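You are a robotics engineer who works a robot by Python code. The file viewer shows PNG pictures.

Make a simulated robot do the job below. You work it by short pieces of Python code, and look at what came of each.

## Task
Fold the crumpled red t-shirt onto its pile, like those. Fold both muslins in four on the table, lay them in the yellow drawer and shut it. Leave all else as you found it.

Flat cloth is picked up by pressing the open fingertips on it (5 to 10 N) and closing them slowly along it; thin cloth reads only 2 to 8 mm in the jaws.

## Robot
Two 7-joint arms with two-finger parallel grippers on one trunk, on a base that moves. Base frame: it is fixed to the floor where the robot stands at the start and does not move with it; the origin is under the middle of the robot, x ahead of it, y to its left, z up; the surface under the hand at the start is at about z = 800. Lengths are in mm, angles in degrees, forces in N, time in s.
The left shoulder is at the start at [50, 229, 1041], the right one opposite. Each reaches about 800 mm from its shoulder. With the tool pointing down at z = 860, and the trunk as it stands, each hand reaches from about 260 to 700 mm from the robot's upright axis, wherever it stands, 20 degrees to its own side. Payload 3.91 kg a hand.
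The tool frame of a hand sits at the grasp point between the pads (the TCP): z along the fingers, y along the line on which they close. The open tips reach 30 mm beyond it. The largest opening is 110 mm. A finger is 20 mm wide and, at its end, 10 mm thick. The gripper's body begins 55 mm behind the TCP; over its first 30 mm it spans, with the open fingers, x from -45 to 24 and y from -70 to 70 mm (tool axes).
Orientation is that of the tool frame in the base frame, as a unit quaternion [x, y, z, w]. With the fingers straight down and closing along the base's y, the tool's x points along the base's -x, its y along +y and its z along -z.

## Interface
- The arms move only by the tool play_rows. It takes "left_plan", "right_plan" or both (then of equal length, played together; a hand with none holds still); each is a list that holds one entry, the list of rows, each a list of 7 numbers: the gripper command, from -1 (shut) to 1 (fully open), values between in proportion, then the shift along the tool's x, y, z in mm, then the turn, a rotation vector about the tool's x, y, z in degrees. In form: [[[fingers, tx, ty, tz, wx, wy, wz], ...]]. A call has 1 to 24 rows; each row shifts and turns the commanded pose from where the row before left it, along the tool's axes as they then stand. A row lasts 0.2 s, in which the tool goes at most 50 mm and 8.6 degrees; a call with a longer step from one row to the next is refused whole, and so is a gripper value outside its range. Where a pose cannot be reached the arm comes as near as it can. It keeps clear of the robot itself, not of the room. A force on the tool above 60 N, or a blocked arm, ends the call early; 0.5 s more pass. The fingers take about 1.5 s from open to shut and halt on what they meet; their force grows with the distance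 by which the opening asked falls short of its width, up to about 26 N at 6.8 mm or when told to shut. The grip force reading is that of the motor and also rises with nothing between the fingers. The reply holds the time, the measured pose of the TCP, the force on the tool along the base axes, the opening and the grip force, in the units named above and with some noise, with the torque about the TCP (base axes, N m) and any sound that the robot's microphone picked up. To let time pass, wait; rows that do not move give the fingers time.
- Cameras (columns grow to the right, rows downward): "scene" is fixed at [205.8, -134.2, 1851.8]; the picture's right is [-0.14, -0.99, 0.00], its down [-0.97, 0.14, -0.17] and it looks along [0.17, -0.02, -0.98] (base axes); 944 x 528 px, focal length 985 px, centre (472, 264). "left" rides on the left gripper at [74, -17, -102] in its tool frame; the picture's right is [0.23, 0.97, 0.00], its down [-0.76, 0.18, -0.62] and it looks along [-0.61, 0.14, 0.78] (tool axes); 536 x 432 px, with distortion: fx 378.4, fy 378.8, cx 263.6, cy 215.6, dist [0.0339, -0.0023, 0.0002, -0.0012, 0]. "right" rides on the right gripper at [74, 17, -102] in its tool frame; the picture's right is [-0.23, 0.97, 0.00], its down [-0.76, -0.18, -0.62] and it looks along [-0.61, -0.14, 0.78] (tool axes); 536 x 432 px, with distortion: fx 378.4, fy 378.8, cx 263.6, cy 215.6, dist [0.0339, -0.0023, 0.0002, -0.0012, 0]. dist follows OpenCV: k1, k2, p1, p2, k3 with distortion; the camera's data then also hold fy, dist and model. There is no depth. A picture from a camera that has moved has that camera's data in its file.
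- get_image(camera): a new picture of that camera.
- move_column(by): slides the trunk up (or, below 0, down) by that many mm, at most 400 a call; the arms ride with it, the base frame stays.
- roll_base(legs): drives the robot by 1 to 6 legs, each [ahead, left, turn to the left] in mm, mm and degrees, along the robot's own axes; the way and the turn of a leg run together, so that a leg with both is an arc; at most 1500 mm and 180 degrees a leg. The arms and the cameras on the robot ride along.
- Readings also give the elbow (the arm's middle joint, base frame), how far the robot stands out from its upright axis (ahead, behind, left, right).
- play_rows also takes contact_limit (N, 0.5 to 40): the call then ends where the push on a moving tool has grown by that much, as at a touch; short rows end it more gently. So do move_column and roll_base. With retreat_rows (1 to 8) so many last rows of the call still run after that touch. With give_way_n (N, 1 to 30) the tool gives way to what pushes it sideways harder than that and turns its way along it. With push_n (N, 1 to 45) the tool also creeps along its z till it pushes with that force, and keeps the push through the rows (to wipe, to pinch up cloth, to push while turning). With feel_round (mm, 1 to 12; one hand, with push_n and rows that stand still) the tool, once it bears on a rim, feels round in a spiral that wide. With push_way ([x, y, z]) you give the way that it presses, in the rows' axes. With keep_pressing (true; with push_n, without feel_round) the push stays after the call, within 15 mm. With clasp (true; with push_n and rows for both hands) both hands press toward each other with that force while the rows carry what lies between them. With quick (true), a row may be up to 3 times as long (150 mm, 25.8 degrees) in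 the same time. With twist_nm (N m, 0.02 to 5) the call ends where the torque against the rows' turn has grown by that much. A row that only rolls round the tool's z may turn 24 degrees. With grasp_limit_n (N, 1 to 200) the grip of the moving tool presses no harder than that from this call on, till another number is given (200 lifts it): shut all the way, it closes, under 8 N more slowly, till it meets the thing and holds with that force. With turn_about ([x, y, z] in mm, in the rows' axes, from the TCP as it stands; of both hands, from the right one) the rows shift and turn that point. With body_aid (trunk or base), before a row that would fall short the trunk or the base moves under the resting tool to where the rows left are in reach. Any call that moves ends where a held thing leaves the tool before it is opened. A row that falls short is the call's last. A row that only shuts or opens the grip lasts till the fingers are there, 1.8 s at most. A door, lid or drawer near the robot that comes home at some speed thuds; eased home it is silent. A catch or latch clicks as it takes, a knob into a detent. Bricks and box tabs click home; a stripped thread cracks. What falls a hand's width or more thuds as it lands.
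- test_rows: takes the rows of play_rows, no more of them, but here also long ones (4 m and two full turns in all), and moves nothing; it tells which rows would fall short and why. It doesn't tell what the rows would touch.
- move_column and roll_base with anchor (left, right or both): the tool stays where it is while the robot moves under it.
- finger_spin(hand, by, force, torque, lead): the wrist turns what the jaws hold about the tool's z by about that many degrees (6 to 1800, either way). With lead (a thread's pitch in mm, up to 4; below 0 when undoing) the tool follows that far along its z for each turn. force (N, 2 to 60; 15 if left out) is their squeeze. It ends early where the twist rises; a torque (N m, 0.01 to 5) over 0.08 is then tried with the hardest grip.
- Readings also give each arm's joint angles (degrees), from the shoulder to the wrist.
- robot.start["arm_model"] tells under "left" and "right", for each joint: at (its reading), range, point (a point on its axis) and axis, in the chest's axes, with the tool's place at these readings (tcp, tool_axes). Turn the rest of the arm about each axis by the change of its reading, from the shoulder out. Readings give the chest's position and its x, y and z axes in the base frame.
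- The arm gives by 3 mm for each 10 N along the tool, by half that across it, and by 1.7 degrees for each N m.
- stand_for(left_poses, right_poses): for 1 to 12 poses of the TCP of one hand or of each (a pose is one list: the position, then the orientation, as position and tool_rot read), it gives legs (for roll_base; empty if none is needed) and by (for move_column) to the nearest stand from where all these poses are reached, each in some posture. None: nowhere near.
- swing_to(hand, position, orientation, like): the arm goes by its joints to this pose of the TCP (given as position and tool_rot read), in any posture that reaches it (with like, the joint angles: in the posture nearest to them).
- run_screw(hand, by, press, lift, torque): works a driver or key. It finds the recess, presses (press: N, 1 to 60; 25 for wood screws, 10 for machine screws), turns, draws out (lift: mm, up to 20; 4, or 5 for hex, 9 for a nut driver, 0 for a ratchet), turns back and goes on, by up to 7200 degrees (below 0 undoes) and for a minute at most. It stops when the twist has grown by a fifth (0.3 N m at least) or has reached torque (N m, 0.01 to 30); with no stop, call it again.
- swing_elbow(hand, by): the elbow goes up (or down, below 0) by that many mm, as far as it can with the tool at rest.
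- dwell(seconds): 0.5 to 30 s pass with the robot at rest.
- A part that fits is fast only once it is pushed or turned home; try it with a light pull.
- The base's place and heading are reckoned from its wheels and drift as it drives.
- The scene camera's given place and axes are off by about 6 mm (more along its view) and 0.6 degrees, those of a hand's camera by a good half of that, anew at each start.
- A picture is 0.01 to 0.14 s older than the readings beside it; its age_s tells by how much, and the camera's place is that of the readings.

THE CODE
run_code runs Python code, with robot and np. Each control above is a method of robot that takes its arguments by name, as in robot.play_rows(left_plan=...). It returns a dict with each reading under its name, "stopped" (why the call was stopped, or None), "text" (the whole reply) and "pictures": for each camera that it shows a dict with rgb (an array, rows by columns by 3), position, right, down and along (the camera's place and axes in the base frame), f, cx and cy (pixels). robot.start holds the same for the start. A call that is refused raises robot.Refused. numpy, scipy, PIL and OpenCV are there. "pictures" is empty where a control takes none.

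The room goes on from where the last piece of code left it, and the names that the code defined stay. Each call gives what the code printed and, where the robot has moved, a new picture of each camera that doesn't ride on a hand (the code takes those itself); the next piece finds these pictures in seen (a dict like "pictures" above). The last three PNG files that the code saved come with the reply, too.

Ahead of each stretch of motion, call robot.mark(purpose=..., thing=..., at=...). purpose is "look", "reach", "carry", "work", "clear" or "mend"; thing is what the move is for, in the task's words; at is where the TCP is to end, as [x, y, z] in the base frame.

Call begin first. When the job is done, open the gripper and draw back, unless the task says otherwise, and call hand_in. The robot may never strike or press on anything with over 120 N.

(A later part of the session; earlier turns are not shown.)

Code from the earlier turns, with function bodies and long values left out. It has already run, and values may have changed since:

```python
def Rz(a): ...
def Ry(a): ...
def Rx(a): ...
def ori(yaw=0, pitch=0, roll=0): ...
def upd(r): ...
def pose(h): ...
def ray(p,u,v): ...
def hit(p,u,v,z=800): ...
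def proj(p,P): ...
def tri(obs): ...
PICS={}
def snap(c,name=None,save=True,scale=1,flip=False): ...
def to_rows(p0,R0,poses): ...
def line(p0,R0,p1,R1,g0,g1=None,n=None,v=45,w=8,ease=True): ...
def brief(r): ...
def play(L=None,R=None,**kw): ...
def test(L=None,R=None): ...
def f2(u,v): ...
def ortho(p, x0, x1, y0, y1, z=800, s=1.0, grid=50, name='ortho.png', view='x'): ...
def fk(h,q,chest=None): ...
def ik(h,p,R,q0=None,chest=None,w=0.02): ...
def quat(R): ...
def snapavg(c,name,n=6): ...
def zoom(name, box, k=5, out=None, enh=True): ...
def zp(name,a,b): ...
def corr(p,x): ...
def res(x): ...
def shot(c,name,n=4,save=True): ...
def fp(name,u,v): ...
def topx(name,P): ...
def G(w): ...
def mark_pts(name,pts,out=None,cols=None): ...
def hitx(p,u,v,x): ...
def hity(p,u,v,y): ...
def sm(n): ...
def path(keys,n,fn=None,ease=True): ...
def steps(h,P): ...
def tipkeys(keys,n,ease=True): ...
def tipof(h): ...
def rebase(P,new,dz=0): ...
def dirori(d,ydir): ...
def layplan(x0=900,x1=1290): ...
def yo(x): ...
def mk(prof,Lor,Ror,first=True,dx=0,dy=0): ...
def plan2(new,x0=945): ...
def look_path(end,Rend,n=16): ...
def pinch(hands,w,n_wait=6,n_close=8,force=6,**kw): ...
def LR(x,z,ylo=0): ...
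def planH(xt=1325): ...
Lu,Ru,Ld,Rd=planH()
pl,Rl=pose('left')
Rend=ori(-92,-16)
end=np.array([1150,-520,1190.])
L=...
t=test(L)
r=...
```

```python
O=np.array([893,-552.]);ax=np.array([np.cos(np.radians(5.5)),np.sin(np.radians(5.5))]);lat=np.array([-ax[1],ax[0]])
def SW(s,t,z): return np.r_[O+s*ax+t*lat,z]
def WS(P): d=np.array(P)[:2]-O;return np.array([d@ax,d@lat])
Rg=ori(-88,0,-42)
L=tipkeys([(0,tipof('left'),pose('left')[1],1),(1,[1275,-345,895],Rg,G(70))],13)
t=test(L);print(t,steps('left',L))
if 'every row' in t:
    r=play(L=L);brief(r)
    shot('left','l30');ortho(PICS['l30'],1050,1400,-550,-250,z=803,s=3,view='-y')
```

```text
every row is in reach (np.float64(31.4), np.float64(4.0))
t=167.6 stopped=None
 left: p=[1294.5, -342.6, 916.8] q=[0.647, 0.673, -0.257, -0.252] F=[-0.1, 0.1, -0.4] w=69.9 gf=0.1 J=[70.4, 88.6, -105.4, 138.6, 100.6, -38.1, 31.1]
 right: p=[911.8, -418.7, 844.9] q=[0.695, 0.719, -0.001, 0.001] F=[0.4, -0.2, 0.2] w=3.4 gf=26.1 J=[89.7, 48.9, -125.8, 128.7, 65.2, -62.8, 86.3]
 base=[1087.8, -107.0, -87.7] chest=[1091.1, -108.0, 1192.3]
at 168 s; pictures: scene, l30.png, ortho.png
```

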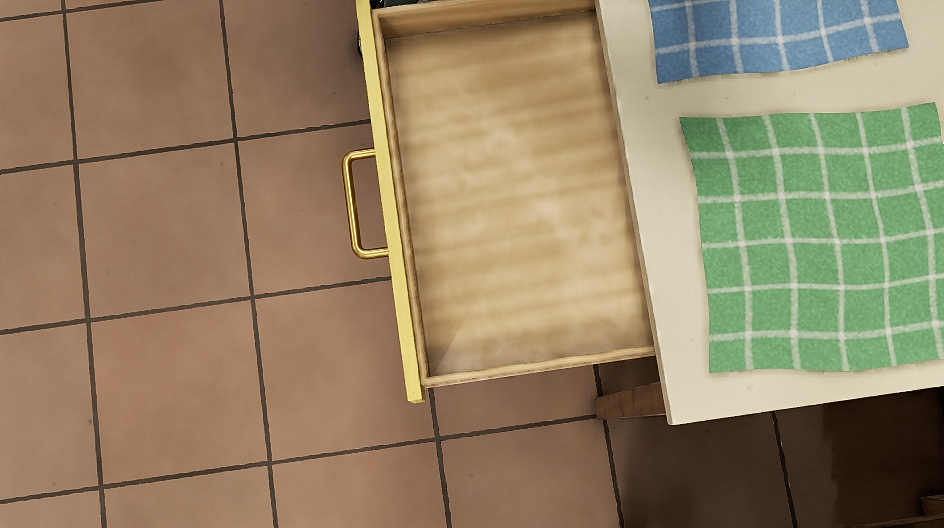

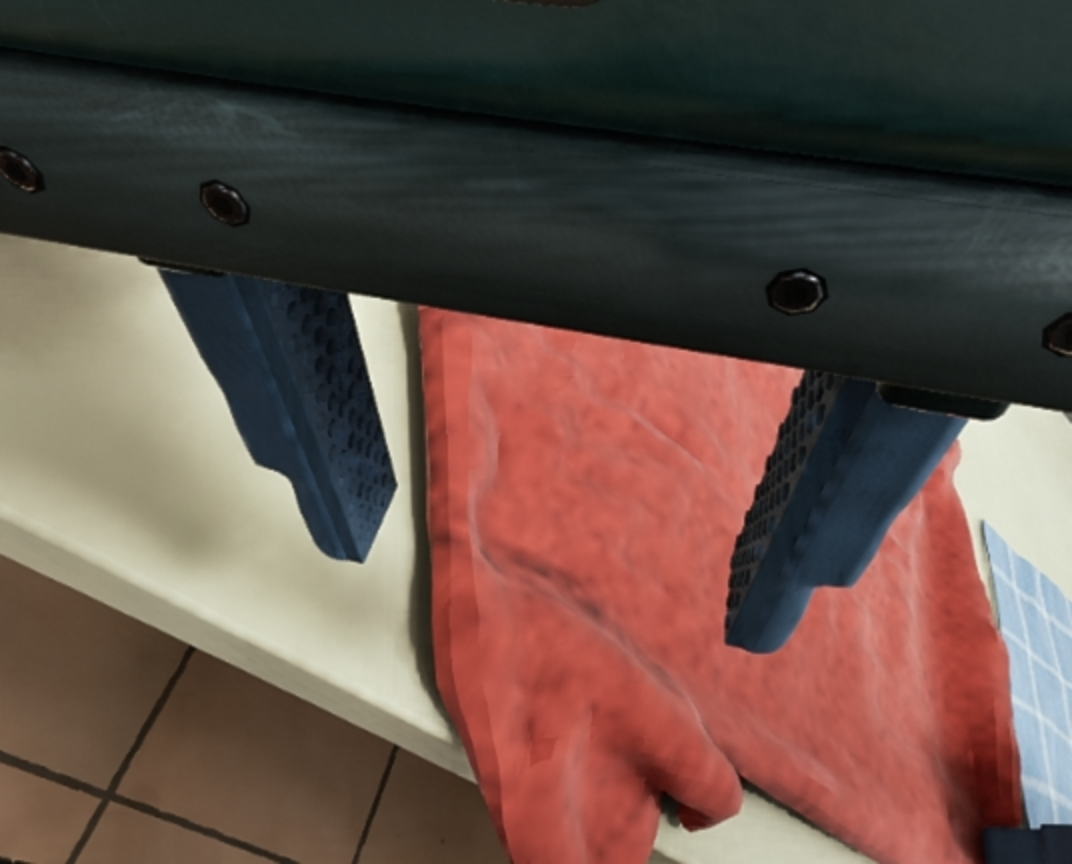

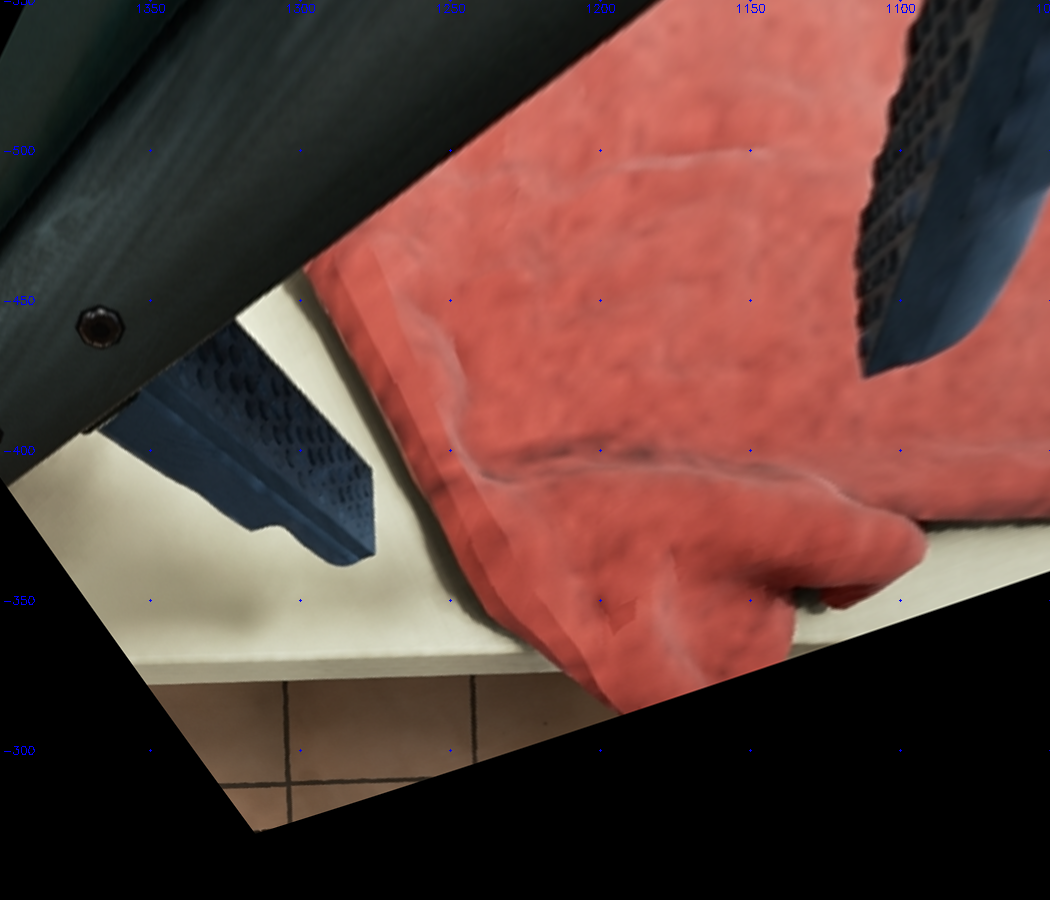

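```python
Rg=ori(-88,0,-42)
tipg=np.array([1172,-314,812.])
La=tipkeys([(0,tipof('left'),pose('left')[1],G(70)),(0.55,tipg+[48,0,14],Rg,G(70)),(0.75,tipg+[25,0,1],Rg,G(70)),(1,tipg,Rg,G(70))],10)
def arc(P0,P1,h,u):
    P0=np.array(P0,float);P1=np.array(P1,float);c=(1-np.cos(np.pi*u))/2
    c=0.6*c+0.4*u
    return P0+(P1-P0)*c+np.array([0,0,h*np.sin(np.pi*u)**0.9])
def foldpath(P0,P1,h,Rfun,n,g=-1):
    out=[]
    for u in sm(n):
        u=min(u,1.0);R=Rfun(u);out.append((arc(P0,P1,h,u)-30*R[:,2],R,g))
    return out
for spin in (165,150):
    Lf=foldpath(tipg,SW(WS(tipg)[0],-26,826),78,lambda u:ori(-88+3*u,0,-42+4*u)@Rz(-spin*u),24)
    Rf=foldpath(tipof('right'),SW(30,50,822),30,lambda u:ori(-88+3*u,-38*u,0),24)
    print(WS(tipg),WS(tipof('right')),steps('left',La+Lf),test(La+Lf,[(*pose('right'),-1)]*10+Rf))
```

```text
[300.5 210.2] [ 31.5 130.8] (np.float64(21.5), np.float64(7.5)) every row is in reach
[300.5 210.2] [ 31.5 130.8] (np.float64(21.5), np.float64(6.8)) every row is in reach
at 168 s; pictures: scene
```

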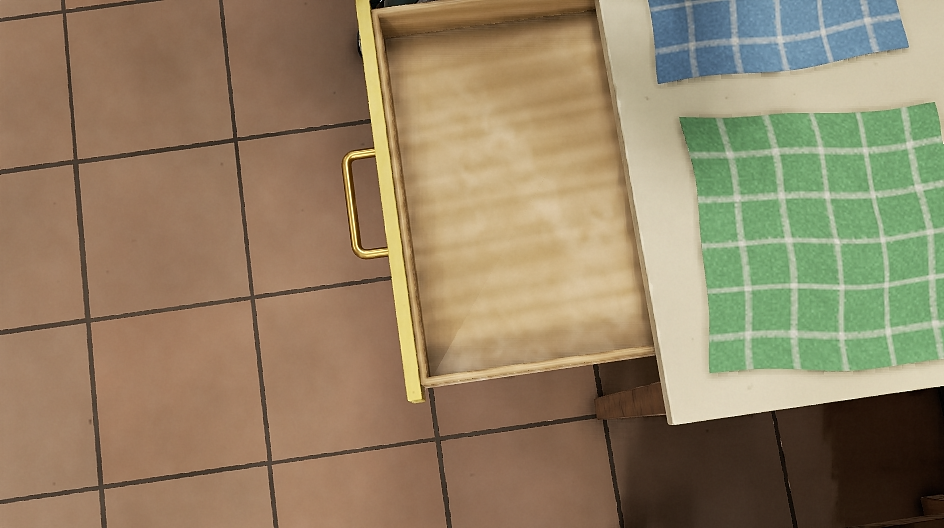

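```python
robot.mark(purpose='reach',thing='near sleeve of the red t-shirt',at=La[-1][0].tolist())
r=play(L=La);brief(r);shot('left','l31',n=2)
```

```text
t=170.0 stopped=None
 left: p=[1192.3, -313.8, 834.3] q=[0.648, 0.672, -0.259, -0.249] F=[-0.4, 0.0, -0.3] w=69.9 gf=0.0 J=[52.0, 62.8, -107.2, 135.2, 46.4, -28.8, 79.3]
 right: p=[911.8, -418.7, 844.9] q=[0.695, 0.719, -0.001, 0.001] F=[0.4, -0.2, 0.1] w=3.4 gf=26.1 J=[89.7, 48.9, -125.8, 128.7, 65.2, -62.8, 86.3]
 base=[1087.8, -107.0, -87.7] chest=[1091.3, -107.9, 1192.2]
at 170 s; pictures: scene, l31.png
```

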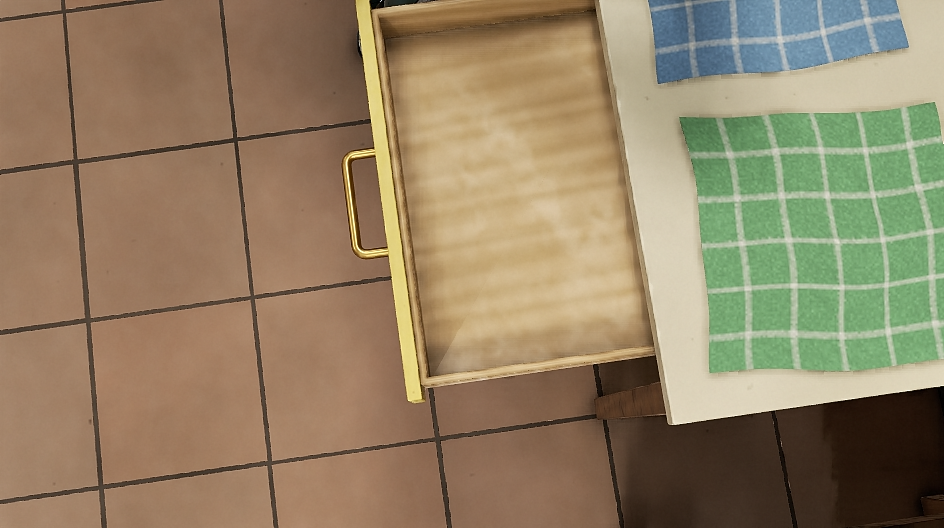

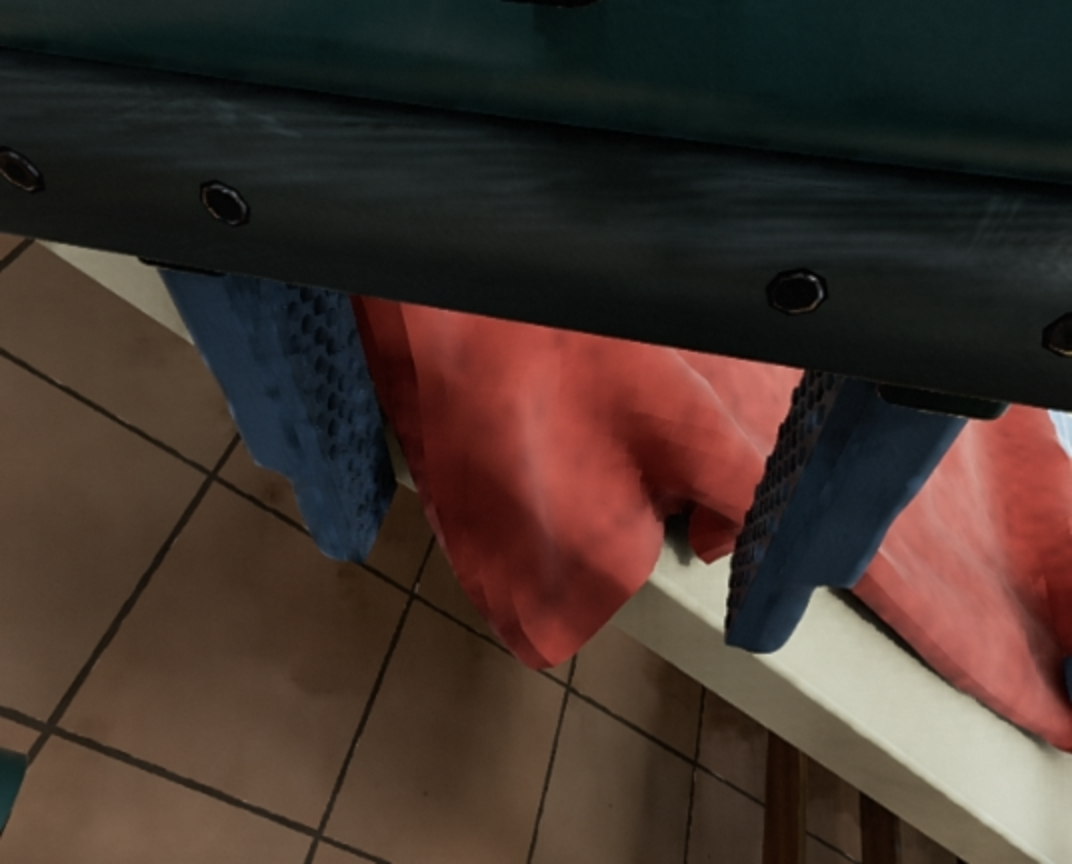

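```python
print(tri([fp('l30',657,795),fp('l31',665,520)]),tri([fp('l30',692,830),fp('l31',710,562)]))
pl,Rl=pose('left');q=pl+6*Rl[:,2]+[0,-1,0]
r=play(L=[(q,Rl,G(60)),(q,Rl,-1)]);brief(r);shot('left','l32',n=2)
```

```text
(array([1133. , -354. ,  799.5]), [np.float64(1.0220611500326517), np.float64(1.0220611500325236)]) (array([1120.6, -346.9,  806.1]), [np.float64(0.514304111080651), np.float64(0.5143041110805275)])
t=171.3 stopped=None
 left: p=[1188.2, -315.5, 830.3] q=[0.648, 0.672, -0.259, -0.249] F=[-0.3, 0.1, -0.4] w=2.3 gf=25.4 J=[51.2, 61.6, -106.7, 134.3, 45.5, -28.9, 80.1]
 right: p=[911.8, -418.7, 844.9] q=[0.695, 0.719, -0.001, 0.001] F=[0.5, -0.3, 0.1] w=3.4 gf=26.3 J=[89.7, 48.9, -125.8, 128.7, 65.2, -62.8, 86.3]
 base=[1087.8, -107.0, -87.7] chest=[1091.3, -107.9, 1192.2]
at 171 s; pictures: scene, l32.png
```

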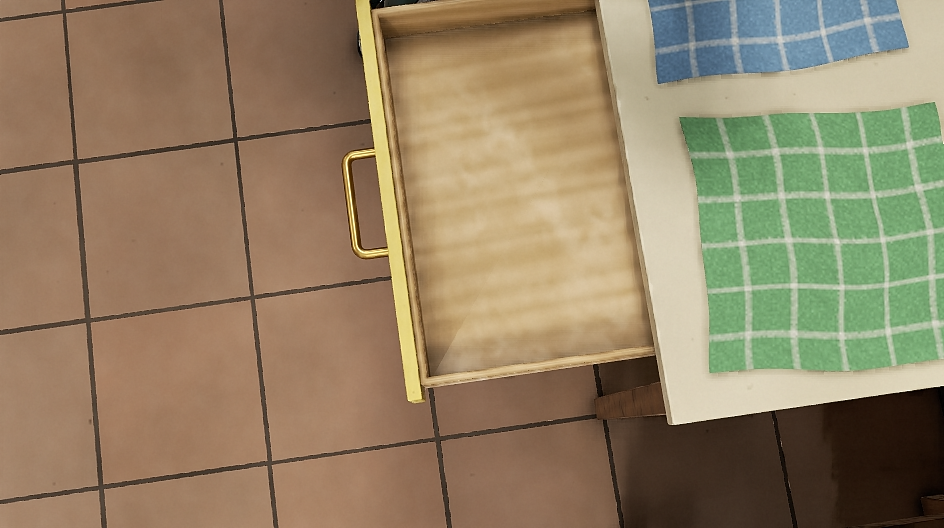

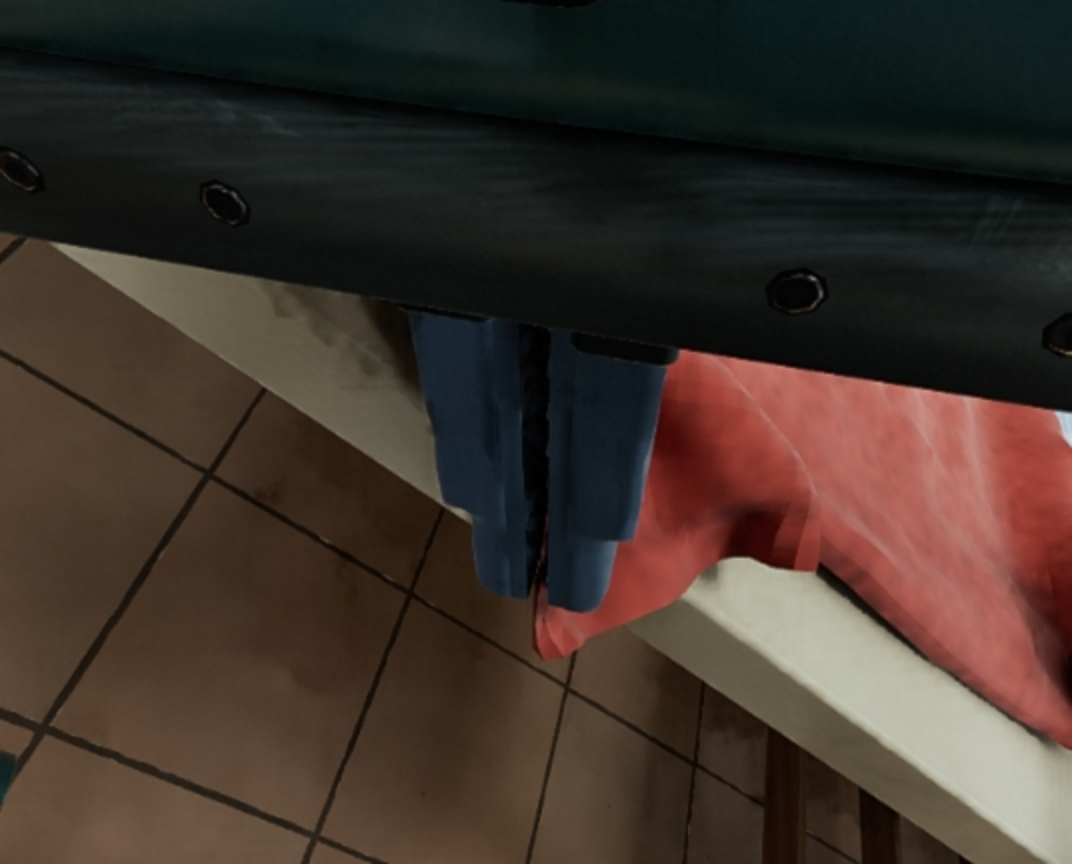

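```python
tl=tipof('left')
Lf=foldpath(tl,SW(WS(tl)[0]+4,-32,826),80,lambda u:ori(-88+3*u,0,-42+4*u)@Rz(-160*u),24)
Rf=foldpath(tipof('right'),SW(28,48,822),30,lambda u:ori(-88+3*u,-38*u,0),24)
t=test(Lf,Rf);print(t)
if 'every row' in t:
    robot.mark(purpose='work',thing='red t-shirt: fold the near side in',at=Lf[-1][0].tolist())
    r=play(L=Lf,R=Rf);brief(r);shot('left','l33',n=2);shot('right','r33',n=2)
```

```text
every row is in reach
t=176.8 stopped=None
 left: p=[1212.9, -553.5, 850.4] q=[-0.575, 0.751, 0.171, -0.276] F=[-0.1, 0.2, -0.1] w=2.3 gf=24.8 J=[96.6, 35.1, -137.0, 96.3, 146.9, -20.7, 172.6]
 right: p=[917.7, -519.8, 845.8] q=[0.639, 0.697, 0.223, -0.239] F=[-0.1, 0.0, 0.9] w=3.4 gf=25.3 J=[82.8, 27.8, -116.7, 73.4, 117.9, -88.9, 36.3]
 base=[1087.8, -107.0, -87.7] chest=[1091.2, -107.6, 1191.2]
at 177 s; pictures: scene, l33.png, r33.png
```

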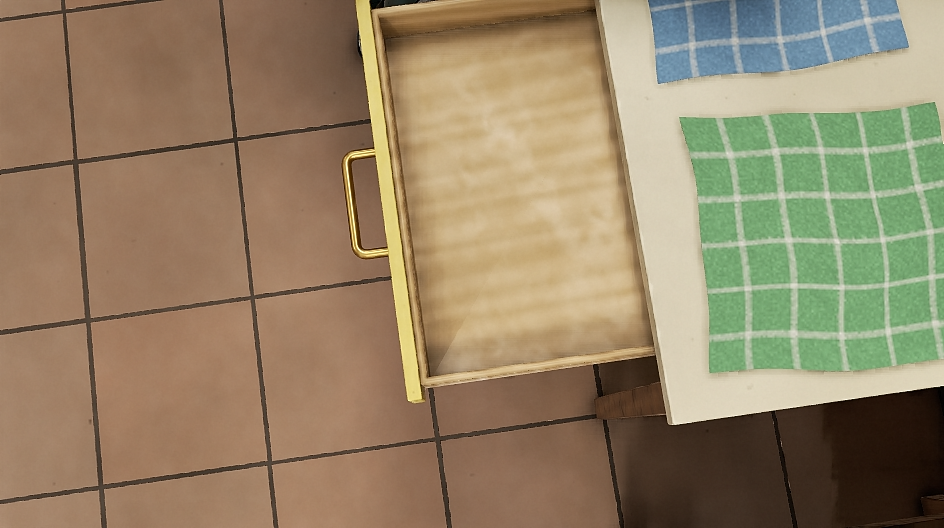

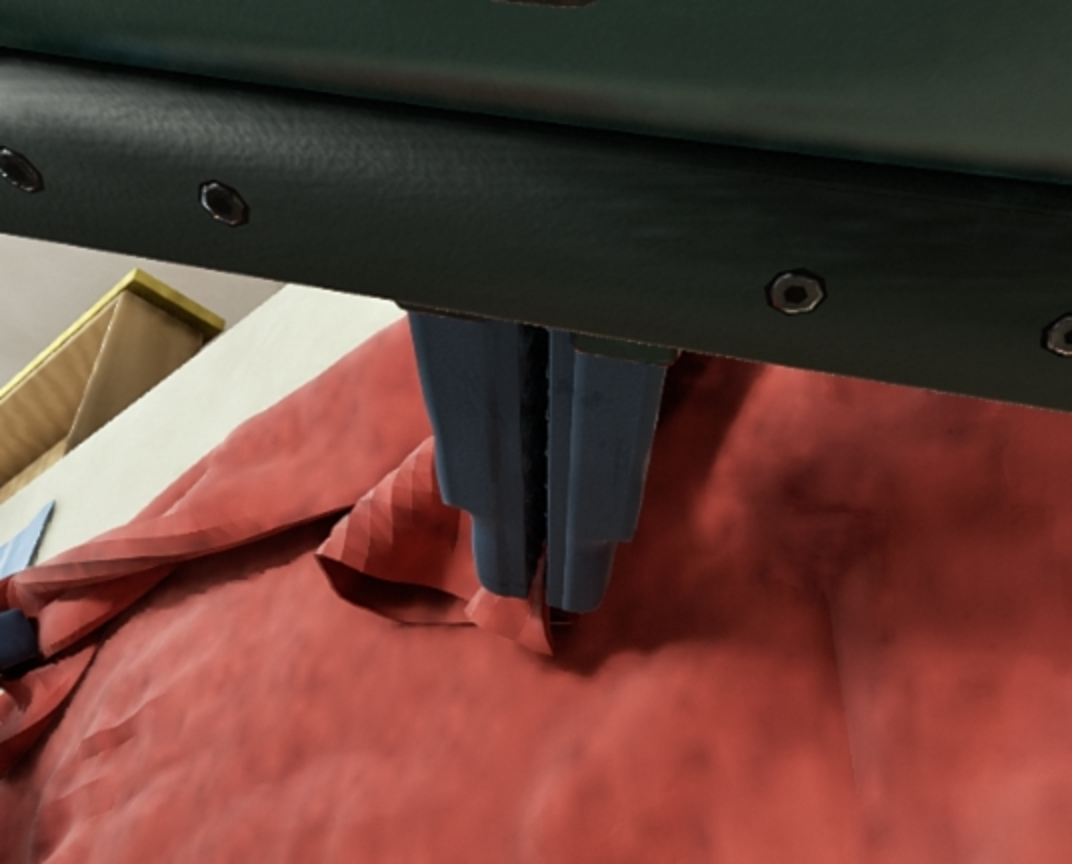

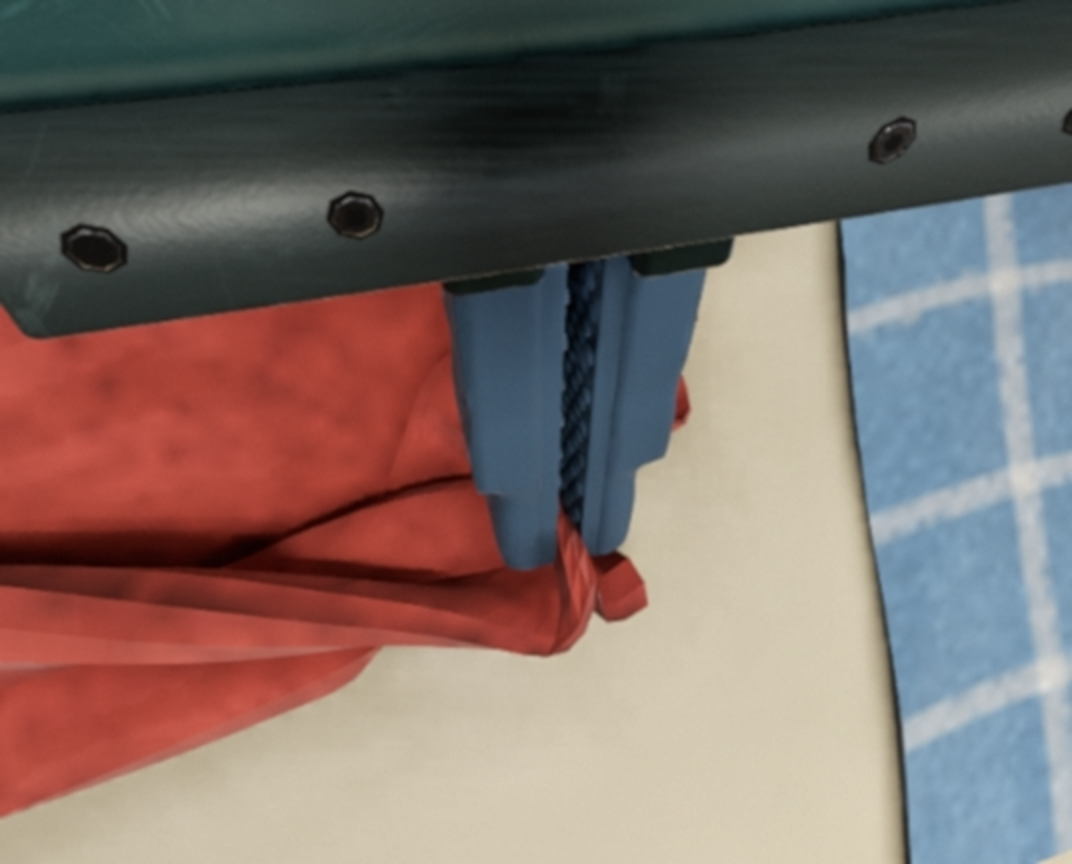

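```python
for uv in [(405,318),(230,440),(130,525)]: print('L fold',WS(hit(*fp('l33',*uv),808)))
for uv,z in [((0,815),806),((200,742),806),((375,655),806),((688,400),806),((545,653),818),((0,565),822),((470,480),812),((215,562),812)]: print('R',uv,WS(hit(*fp('r33',*uv),z)))
print('L',[WS(hit(*fp('l33',*uv),z)) for uv,z in [((350,510),812),((180,565),815),((320,555),820),((830,590),810)]])
ortho(PICS['r33'],850,1080,-620,-400,z=808,s=4,view='-y',grid=25);
```

```text
L fold [241.9  95.2]
L fold [142.   98.6]
L fold [73.7 91. ]
R (0, 815) [147.3  85.7]
R (200, 742) [108.5  81.1]
R (375, 655) [70.5 71.7]
R (688, 400) [-9.1 30.4]
R (545, 653) [35.2 76.1]
R (0, 565) [130.2  36.1]
R (470, 480) [43.5 38.3]
R (215, 562) [97.1 44.5]
L [array([221.6,  23.2]), array([135.6,  41.5]), array([219.3,   5.9]), array([343.9, -53. ])]
at 177 s; pictures: ortho.png
```

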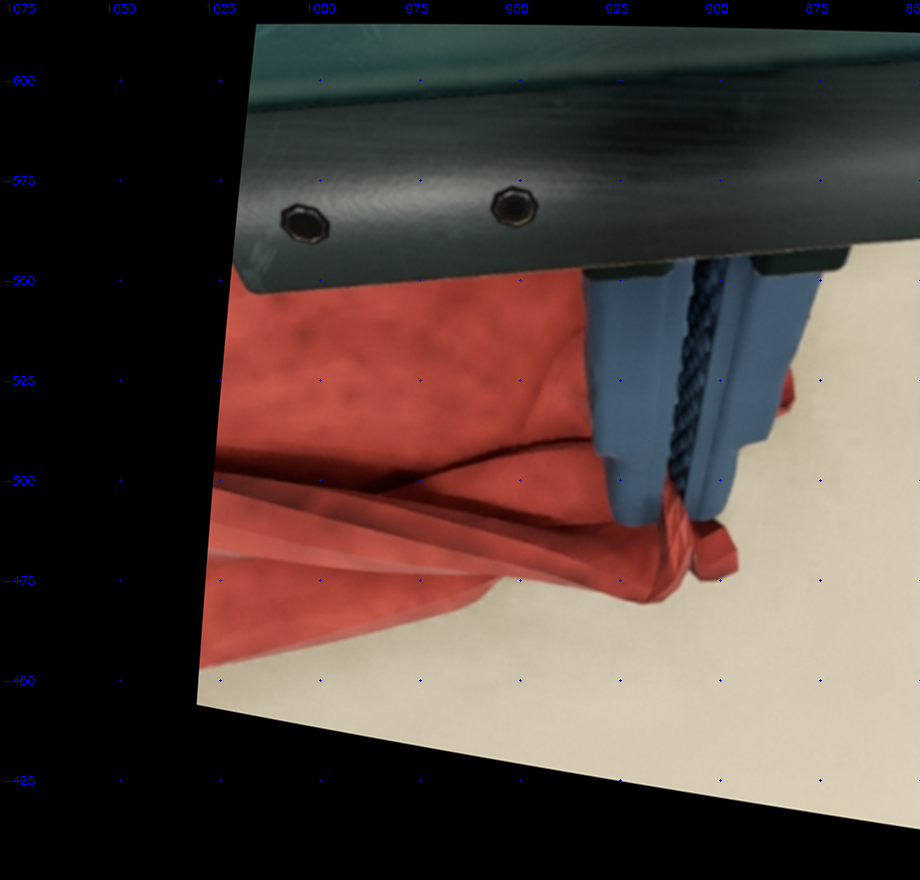

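```python
tr=tipof('right');Rr=pose('right')[1]
Ra=ori(-86,0,48)
for spin in (160,145,130):
    R1=tipkeys([(0,tr,Rr,-1),(0.5,SW(34,98,845),ori(-86,-15,26),-1),(1,SW(40,137,826),Ra,-1)],11)
    keys=[(0,SW(40,137,826),0),(0.3,SW(40,108,862),0.35),(0.55,SW(36,62,876),0.65),(0.78,SW(30,40,852),0.9),(1,SW(26,44,824),1)]
    R2=tipkeys([(t,P,Ra@Rz(spin*u),-1) for t,P,u in keys],24)
    t=test(None,R1+R2);print(spin,steps('right',R1+R2),t)
    if 'every row' in t: break
```

```text
160 (np.float64(15.2), np.float64(8.6)) every row is in reach
at 177 s; pictures: scene
```

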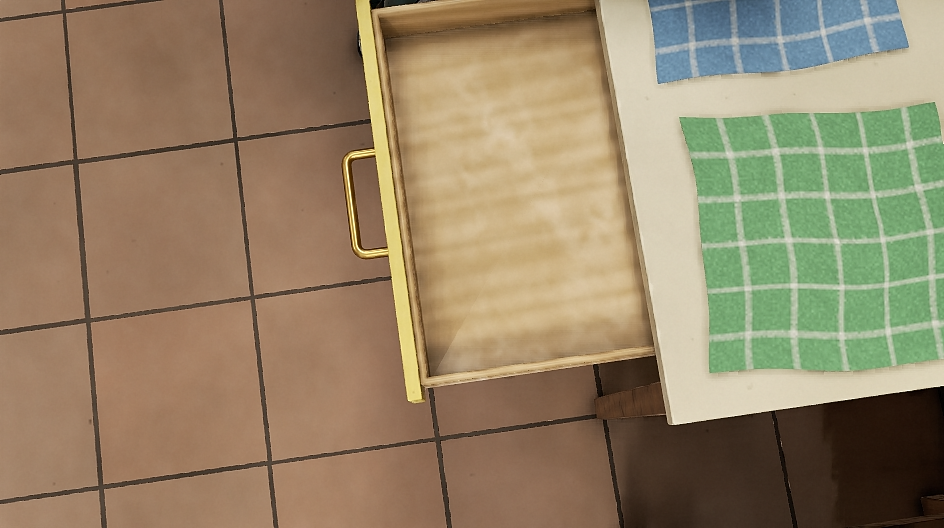

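```python
R2=tipkeys([(t,P,Ra@Rz(156*u),-1) for t,P,u in keys],24)
robot.mark(purpose='mend',thing='red t-shirt: refold the near hem corner',at=R2[-1][0].tolist())
r=play(R=R1);shot('left','l34',n=2,save=False);shot('right','r34',n=2)
r=play(R=R2);brief(r);shot('left','l35',n=2);shot('right','r35',n=2)
```

```text
t=184.7 stopped=None
 left: p=[1212.6, -553.7, 849.9] q=[-0.576, 0.751, 0.174, -0.273] F=[-0.6, -0.1, -0.1] w=2.3 gf=24.7 J=[96.0, 34.9, -136.7, 95.6, 147.0, -21.3, 172.5]
 right: p=[892.6, -506.6, 843.8] q=[0.785, -0.469, 0.333, -0.231] F=[0.2, 0.1, 0.3] w=3.1 gf=26.1 J=[78.4, 62.9, -117.6, 98.4, 142.4, -39.0, 146.9]
 base=[1087.8, -107.0, -87.7] chest=[1090.9, -107.9, 1193.3]
at 185 s; pictures: scene, r34.png, l35.png, r35.png
```

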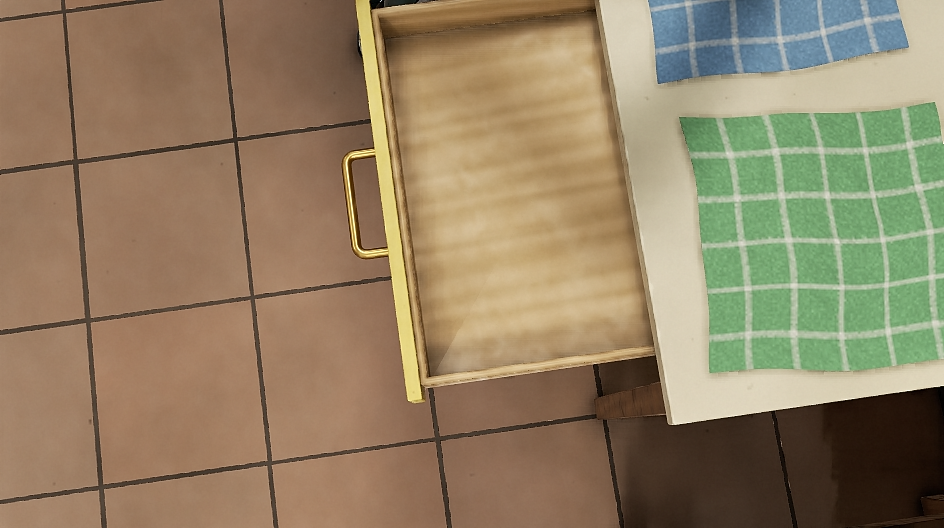

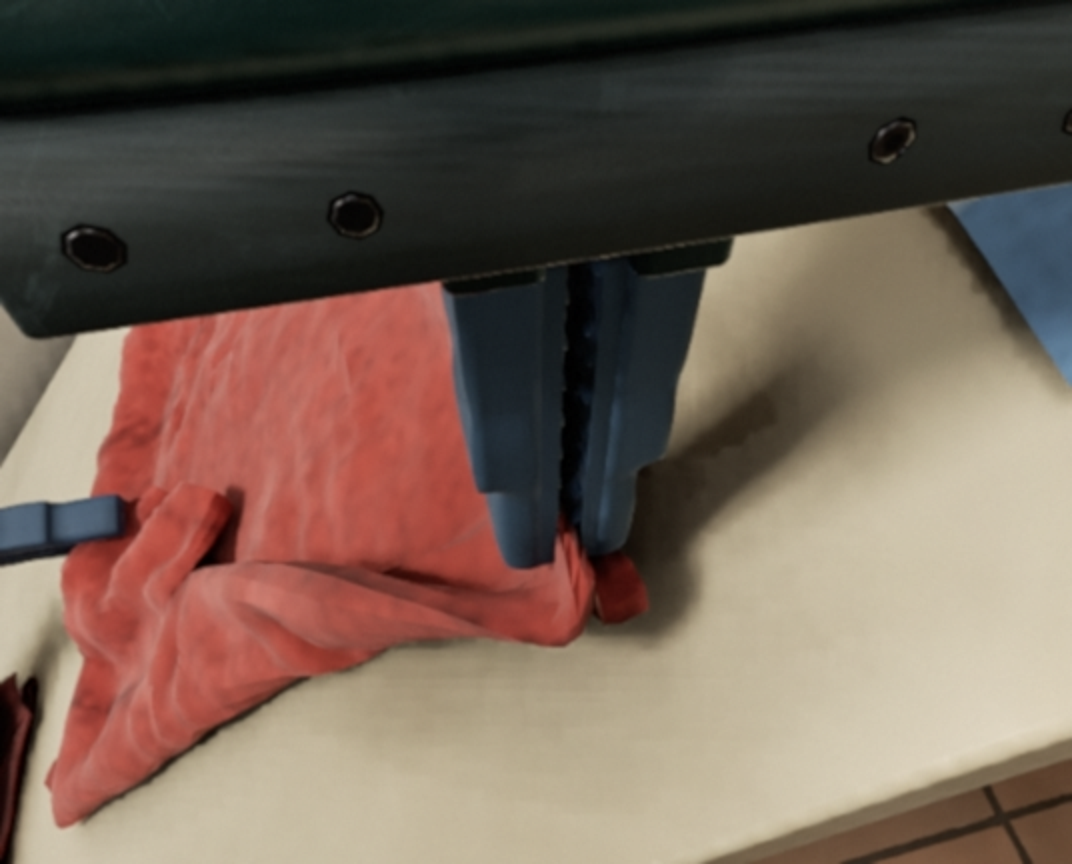

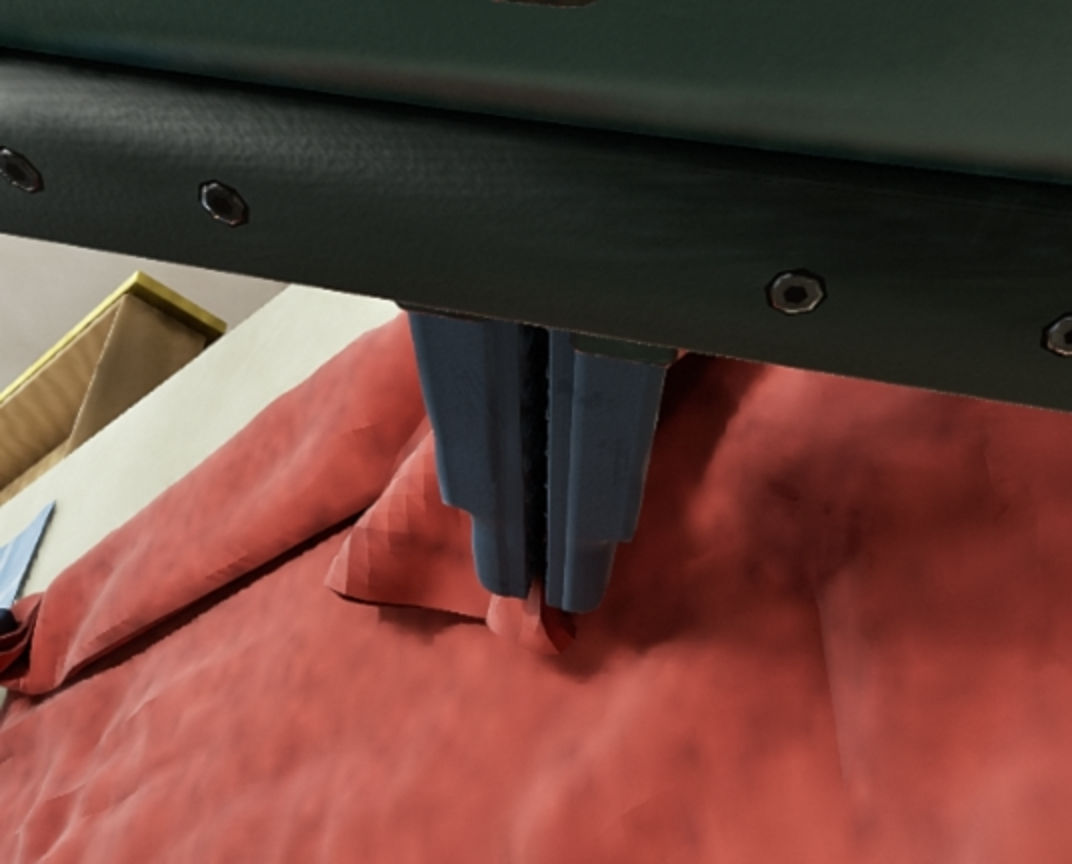

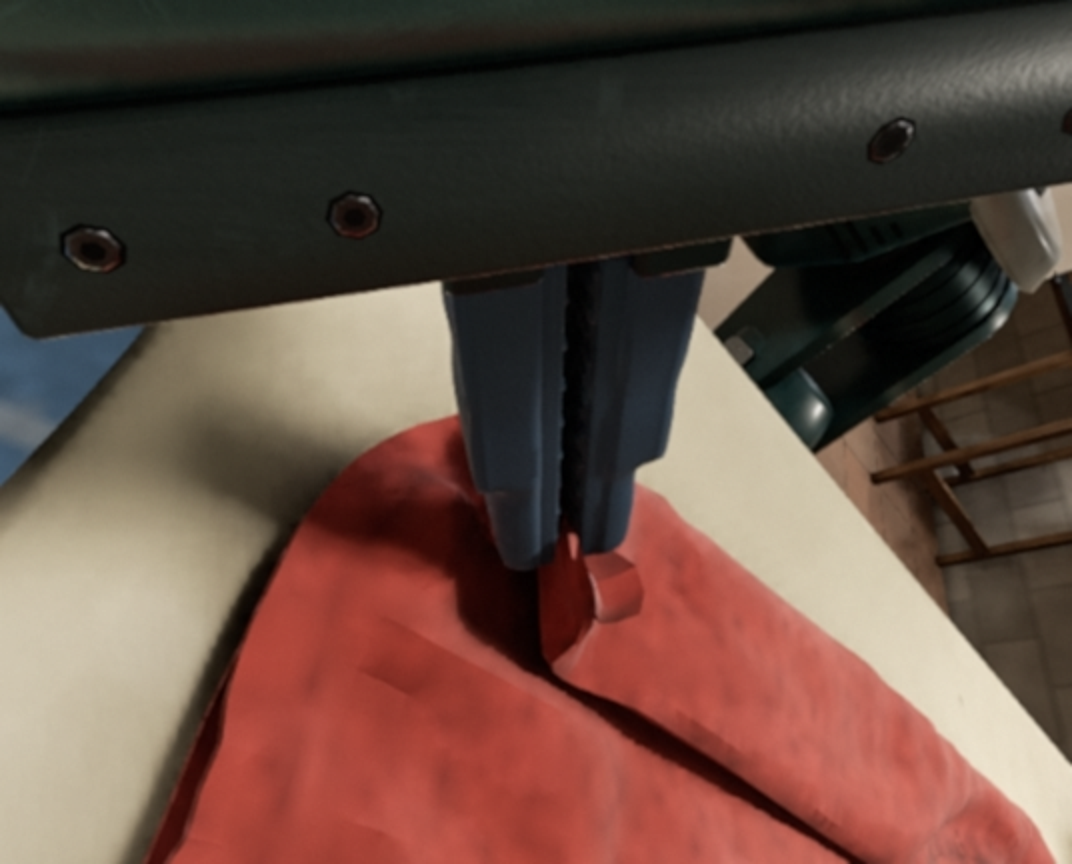

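```python
for z in (808,816):
    print(z,[WS(hit(*fp('l35',*uv),z)) for uv in [(405,314),(300,385),(220,442),(45,590)]],[WS(hit(*fp('r35',*uv),z)) for uv in [(455,417),(665,497),(930,715),(1058,860)]])
    print('   edge',[WS(hit(*fp('r35',*uv),z)) for uv in [(555,672),(840,860),(290,540),(145,860)]])
print([WS(hit(*fp('r34',*uv),810)) for uv in [(62,825),(200,742),(380,652),(50,782)]])
```

```text
808 [array([241.5,  98.1]), array([184.6, 101.5]), array([134.2, 102.6]), array([ 5.6, 88.7])] [array([ 7.4, 63.7]), array([82.7, 87.4]), array([269.7,  90.9]), array([414.8,  72. ])]
   edge [array([50.8, 23.7]), array([180.9,  17.7]), array([-16. ,  20.6]), array([-16.6, -26.7])]
816 [array([249.5,  85.3]), array([196.1,  88.5]), array([148.8,  89.6]), array([28.2, 76.6])] [array([ 2.4, 56.9]), array([72.5, 79.1]), array([246.4,  82.3]), array([381.4,  64.7])]
   edge [array([42.8, 19.7]), array([163.9,  14.1]), array([-19.3,  16.8]), array([-19.9, -27.1])]
[array([394.7,  75.9]), array([243.7,  98.7]), array([126.6, 121.5]), array([425.6,  44.5])]
at 185 s; pictures: none, as the robot has not moved
```

```python
pl,Rl=pose('left');pr,Rr=pose('right');tl,tr=tipof('left'),tipof('right')
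RLs=ori(-88,16);RRs=ori(-86,4)
L=[(pl,Rl,G(20))]+tipkeys([(0,tl,Rl,G(20)),(0.16,tl-50*Rl[:,2],Rl@Rz(8),G(24)),(0.6,[1235,-620,925],ori(-86,8,-22)@Rz(-80),G(50)),(1,[1213,-690,905],RLs,G(64))],23)
R=[(pr,Rr,G(20))]+tipkeys([(0,tr,Rr,G(20)),(0.16,tr-45*Rr[:,2]+[0,0,12],Rr@Rz(-8),G(24)),(0.6,[895,-590,925],ori(-86,2,25)@Rz(78),G(50)),(1,[915,-650,905],RRs,G(64))],23)
print(steps('left',L),steps('right',R))
L=[(pl,Rl,G(20))]+tipkeys([(0,tl,Rl,G(20)),(0.14,tl-50*Rl[:,2],Rl@Rz(10),G(24)),(0.57,[1235,-620,925],ori(-86,8,-22)@Rz(-78),G(50)),(1,[1213,-690,905],RLs,G(64))],27)
R=[(pr,Rr,G(20))]+tipkeys([(0,tr,Rr,G(20)),(0.14,tr-45*Rr[:,2]+[0,0,12],Rr@Rz(-10),G(24)),(0.57,[895,-590,925],ori(-86,2,25)@Rz(76),G(50)),(1,[915,-650,905],RRs,G(64))],27)
t=test(L,R);print(t,steps('left',L),steps('right',R))
if 'every row' in t and max(steps('left',L)[1],steps('right',R)[1])<8.5:
    robot.mark(purpose='reach',thing='far sleeve and far hem corner of the red t-shirt',at=[1210,-725,832])
    r=play(L=L,R=R);brief(r);shot('left','l36');shot('right','r36')
```

```text
(np.float64(15.6), np.float64(10.0)) (np.float64(17.1), np.float64(9.5))
every row is in reach (np.float64(15.3), np.float64(7.7)) (np.float64(16.8), np.float64(7.3))
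t=192.3 stopped=None
 left: p=[1212.7, -681.7, 934.3] q=[0.689, 0.711, -0.098, 0.099] F=[-0.3, -0.1, -0.1] w=65.1 gf=0.1 J=[102.7, 16.8, -125.2, 78.2, 94.9, -53.9, 60.4]
 right: p=[914.1, -648.2, 934.3] q=[0.683, 0.73, -0.02, 0.025] F=[0.1, -0.1, 0.2] w=63.8 gf=0.2 J=[96.4, 35.8, -112.4, 85.1, 94.4, -69.2, 46.4]
 base=[1087.8, -107.0, -87.7] chest=[1091.1, -108.0, 1192.4]
at 192 s; pictures: scene, l36.png, r36.png
```

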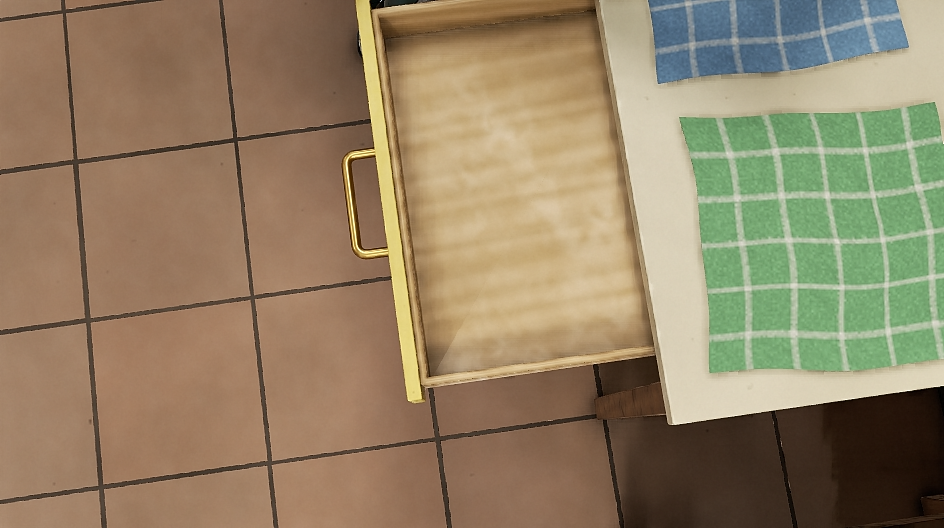

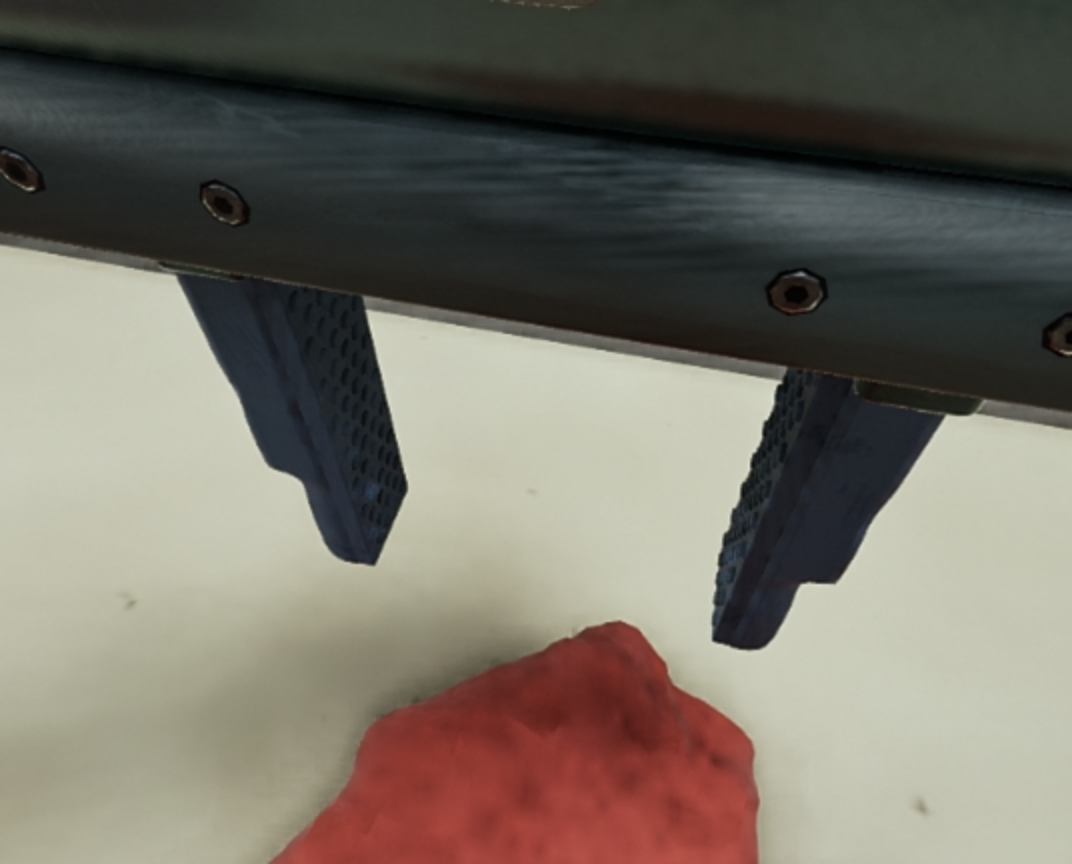

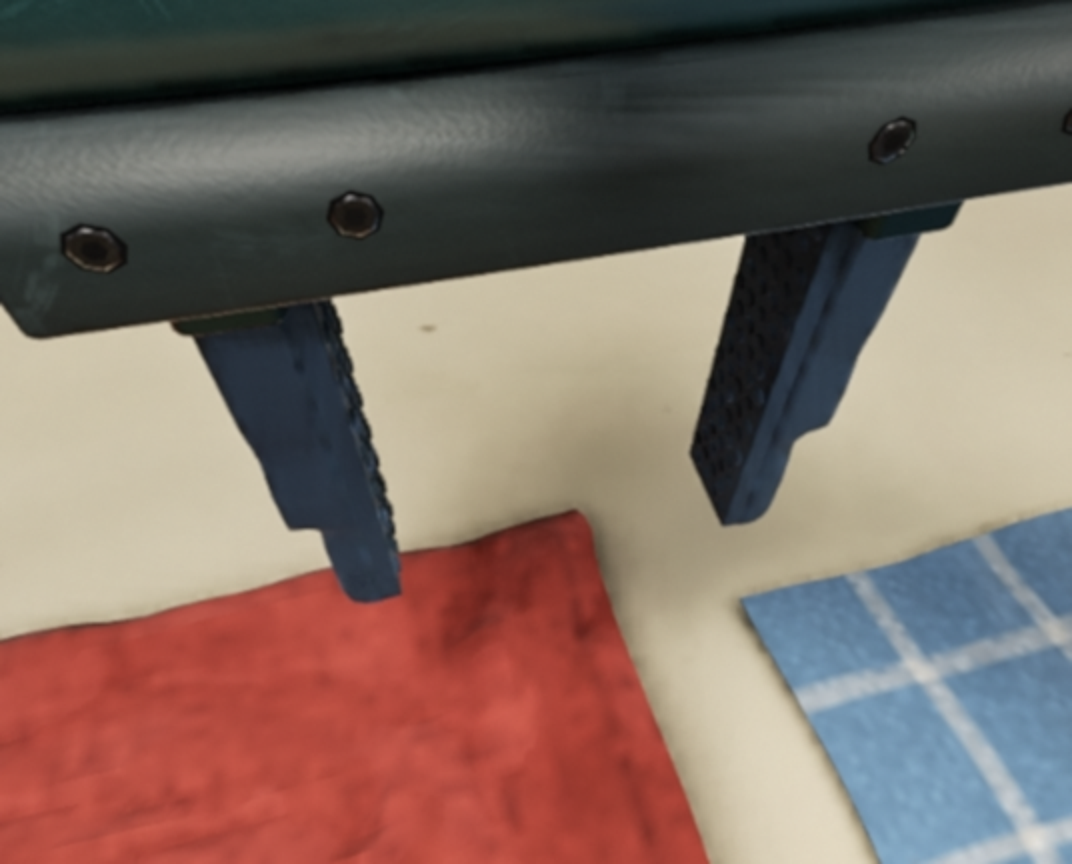

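```python
for a,b in [((620,622),(570,344)),((752,742),(626,388)),((372,724),(473,400))]:
    X,e=tri([fp('l36',*a),fp('l29',*b)]);print(X,WS(X),np.round(e,1))
for z in (806,815): print(z,[(hit(*fp('r36',*uv),z)) for uv in [(584,512),(705,860),(3,640)]],WS(hit(*fp('r36',584,512),z)))
print('blue',hit(*fp('r36',742,599),801))
pL=np.array([1207,-730,806.]);pR=np.array([917,-685,804.])
RLp=ori(-88,16);RRp=ori(-86,4)
def farfold(pL,pR,spinL=150,spinR=150):
    sL,tL=WS(pL);sR,tR=WS(pR)
    eL=-174-tL-10;eR=-174-tR-4
    AL=dirori([-0.62,-0.26,-0.74],RLp[:,1]);BL=dirori([-0.64,-0.08,-0.76],RLp[:,1]);AR=ori(-86,4,46)
    kl=[(0,pL,RLp),(0.2,SW(sL,tL+6,838),AL@Rz(0.08*spinL)),(0.42,SW(sL+2,tL+55,885),AL@Rz(0.35*spinL)),(0.64,SW(sL+4,(tL+eL)/2+35,905),BL@Rz(0.64*spinL)),(0.84,SW(sL+4,eL-18,872),BL@Rz(0.88*spinL)),(1,SW(sL+4,eL,838),BL@Rz(spinL))]
    kr=[(0,pR,RRp),(0.2,SW(sR,tR+2,828),AR@Rz(-0.08*spinR)),(0.42,SW(sR,tR+26,860),AR@Rz(-0.35*spinR)),(0.64,SW(sR-2,eR-18,876),AR@Rz(-0.64*spinR)),(0.84,SW(sR-4,eR+4,852),AR@Rz(-0.88*spinR)),(1,SW(sR-6,eR,824),AR@Rz(-spinR))]
    return tipkeys([(*k,-1) for k in kl],32),tipkeys([(*k,-1) for k in kr],32)
Lf,Rf=farfold(pL,pR)
La=[(pL-30*RLp[:,2],RLp,-1)];Ra_=[(pR-30*RRp[:,2],RRp,-1)]
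print(WS(pL),WS(pR),test(La+Lf,Ra_+Rf))
print(np.linalg.norm(np.array(to_rows(*La[0][:2],Lf))[:,4:],axis=1).max(),np.linalg.norm(np.array(to_rows(*Ra_[0][:2],Rf))[:,4:],axis=1).max())
```

```text
[1198.6 -749.4  825.4] [ 285.3 -225.8] [0.1 0.1]
[1154.1 -726.3  814.9] [ 243.2 -198.5] [0.8 0.8]
[1259.7 -696.5  820.1] [ 351.2 -179. ] [0.6 0.6]
806 [array([ 892.5, -719. ,  806. ]), array([ 883.3, -604.9,  806. ]), array([1085.3, -702.9,  806. ])] [ -16.5 -166.2]
815 [array([ 894. , -712.7,  815. ]), array([ 885.1, -603.1,  815. ]), array([1079. , -697.3,  815. ])] [ -14.4 -160.1]
blue [ 846.6 -678.3  801. ]
[ 295.5 -207.3] [  11.1 -134.7] every row is in reach
6.731043338274666 7.805442250372362
at 192 s; pictures: scene
```

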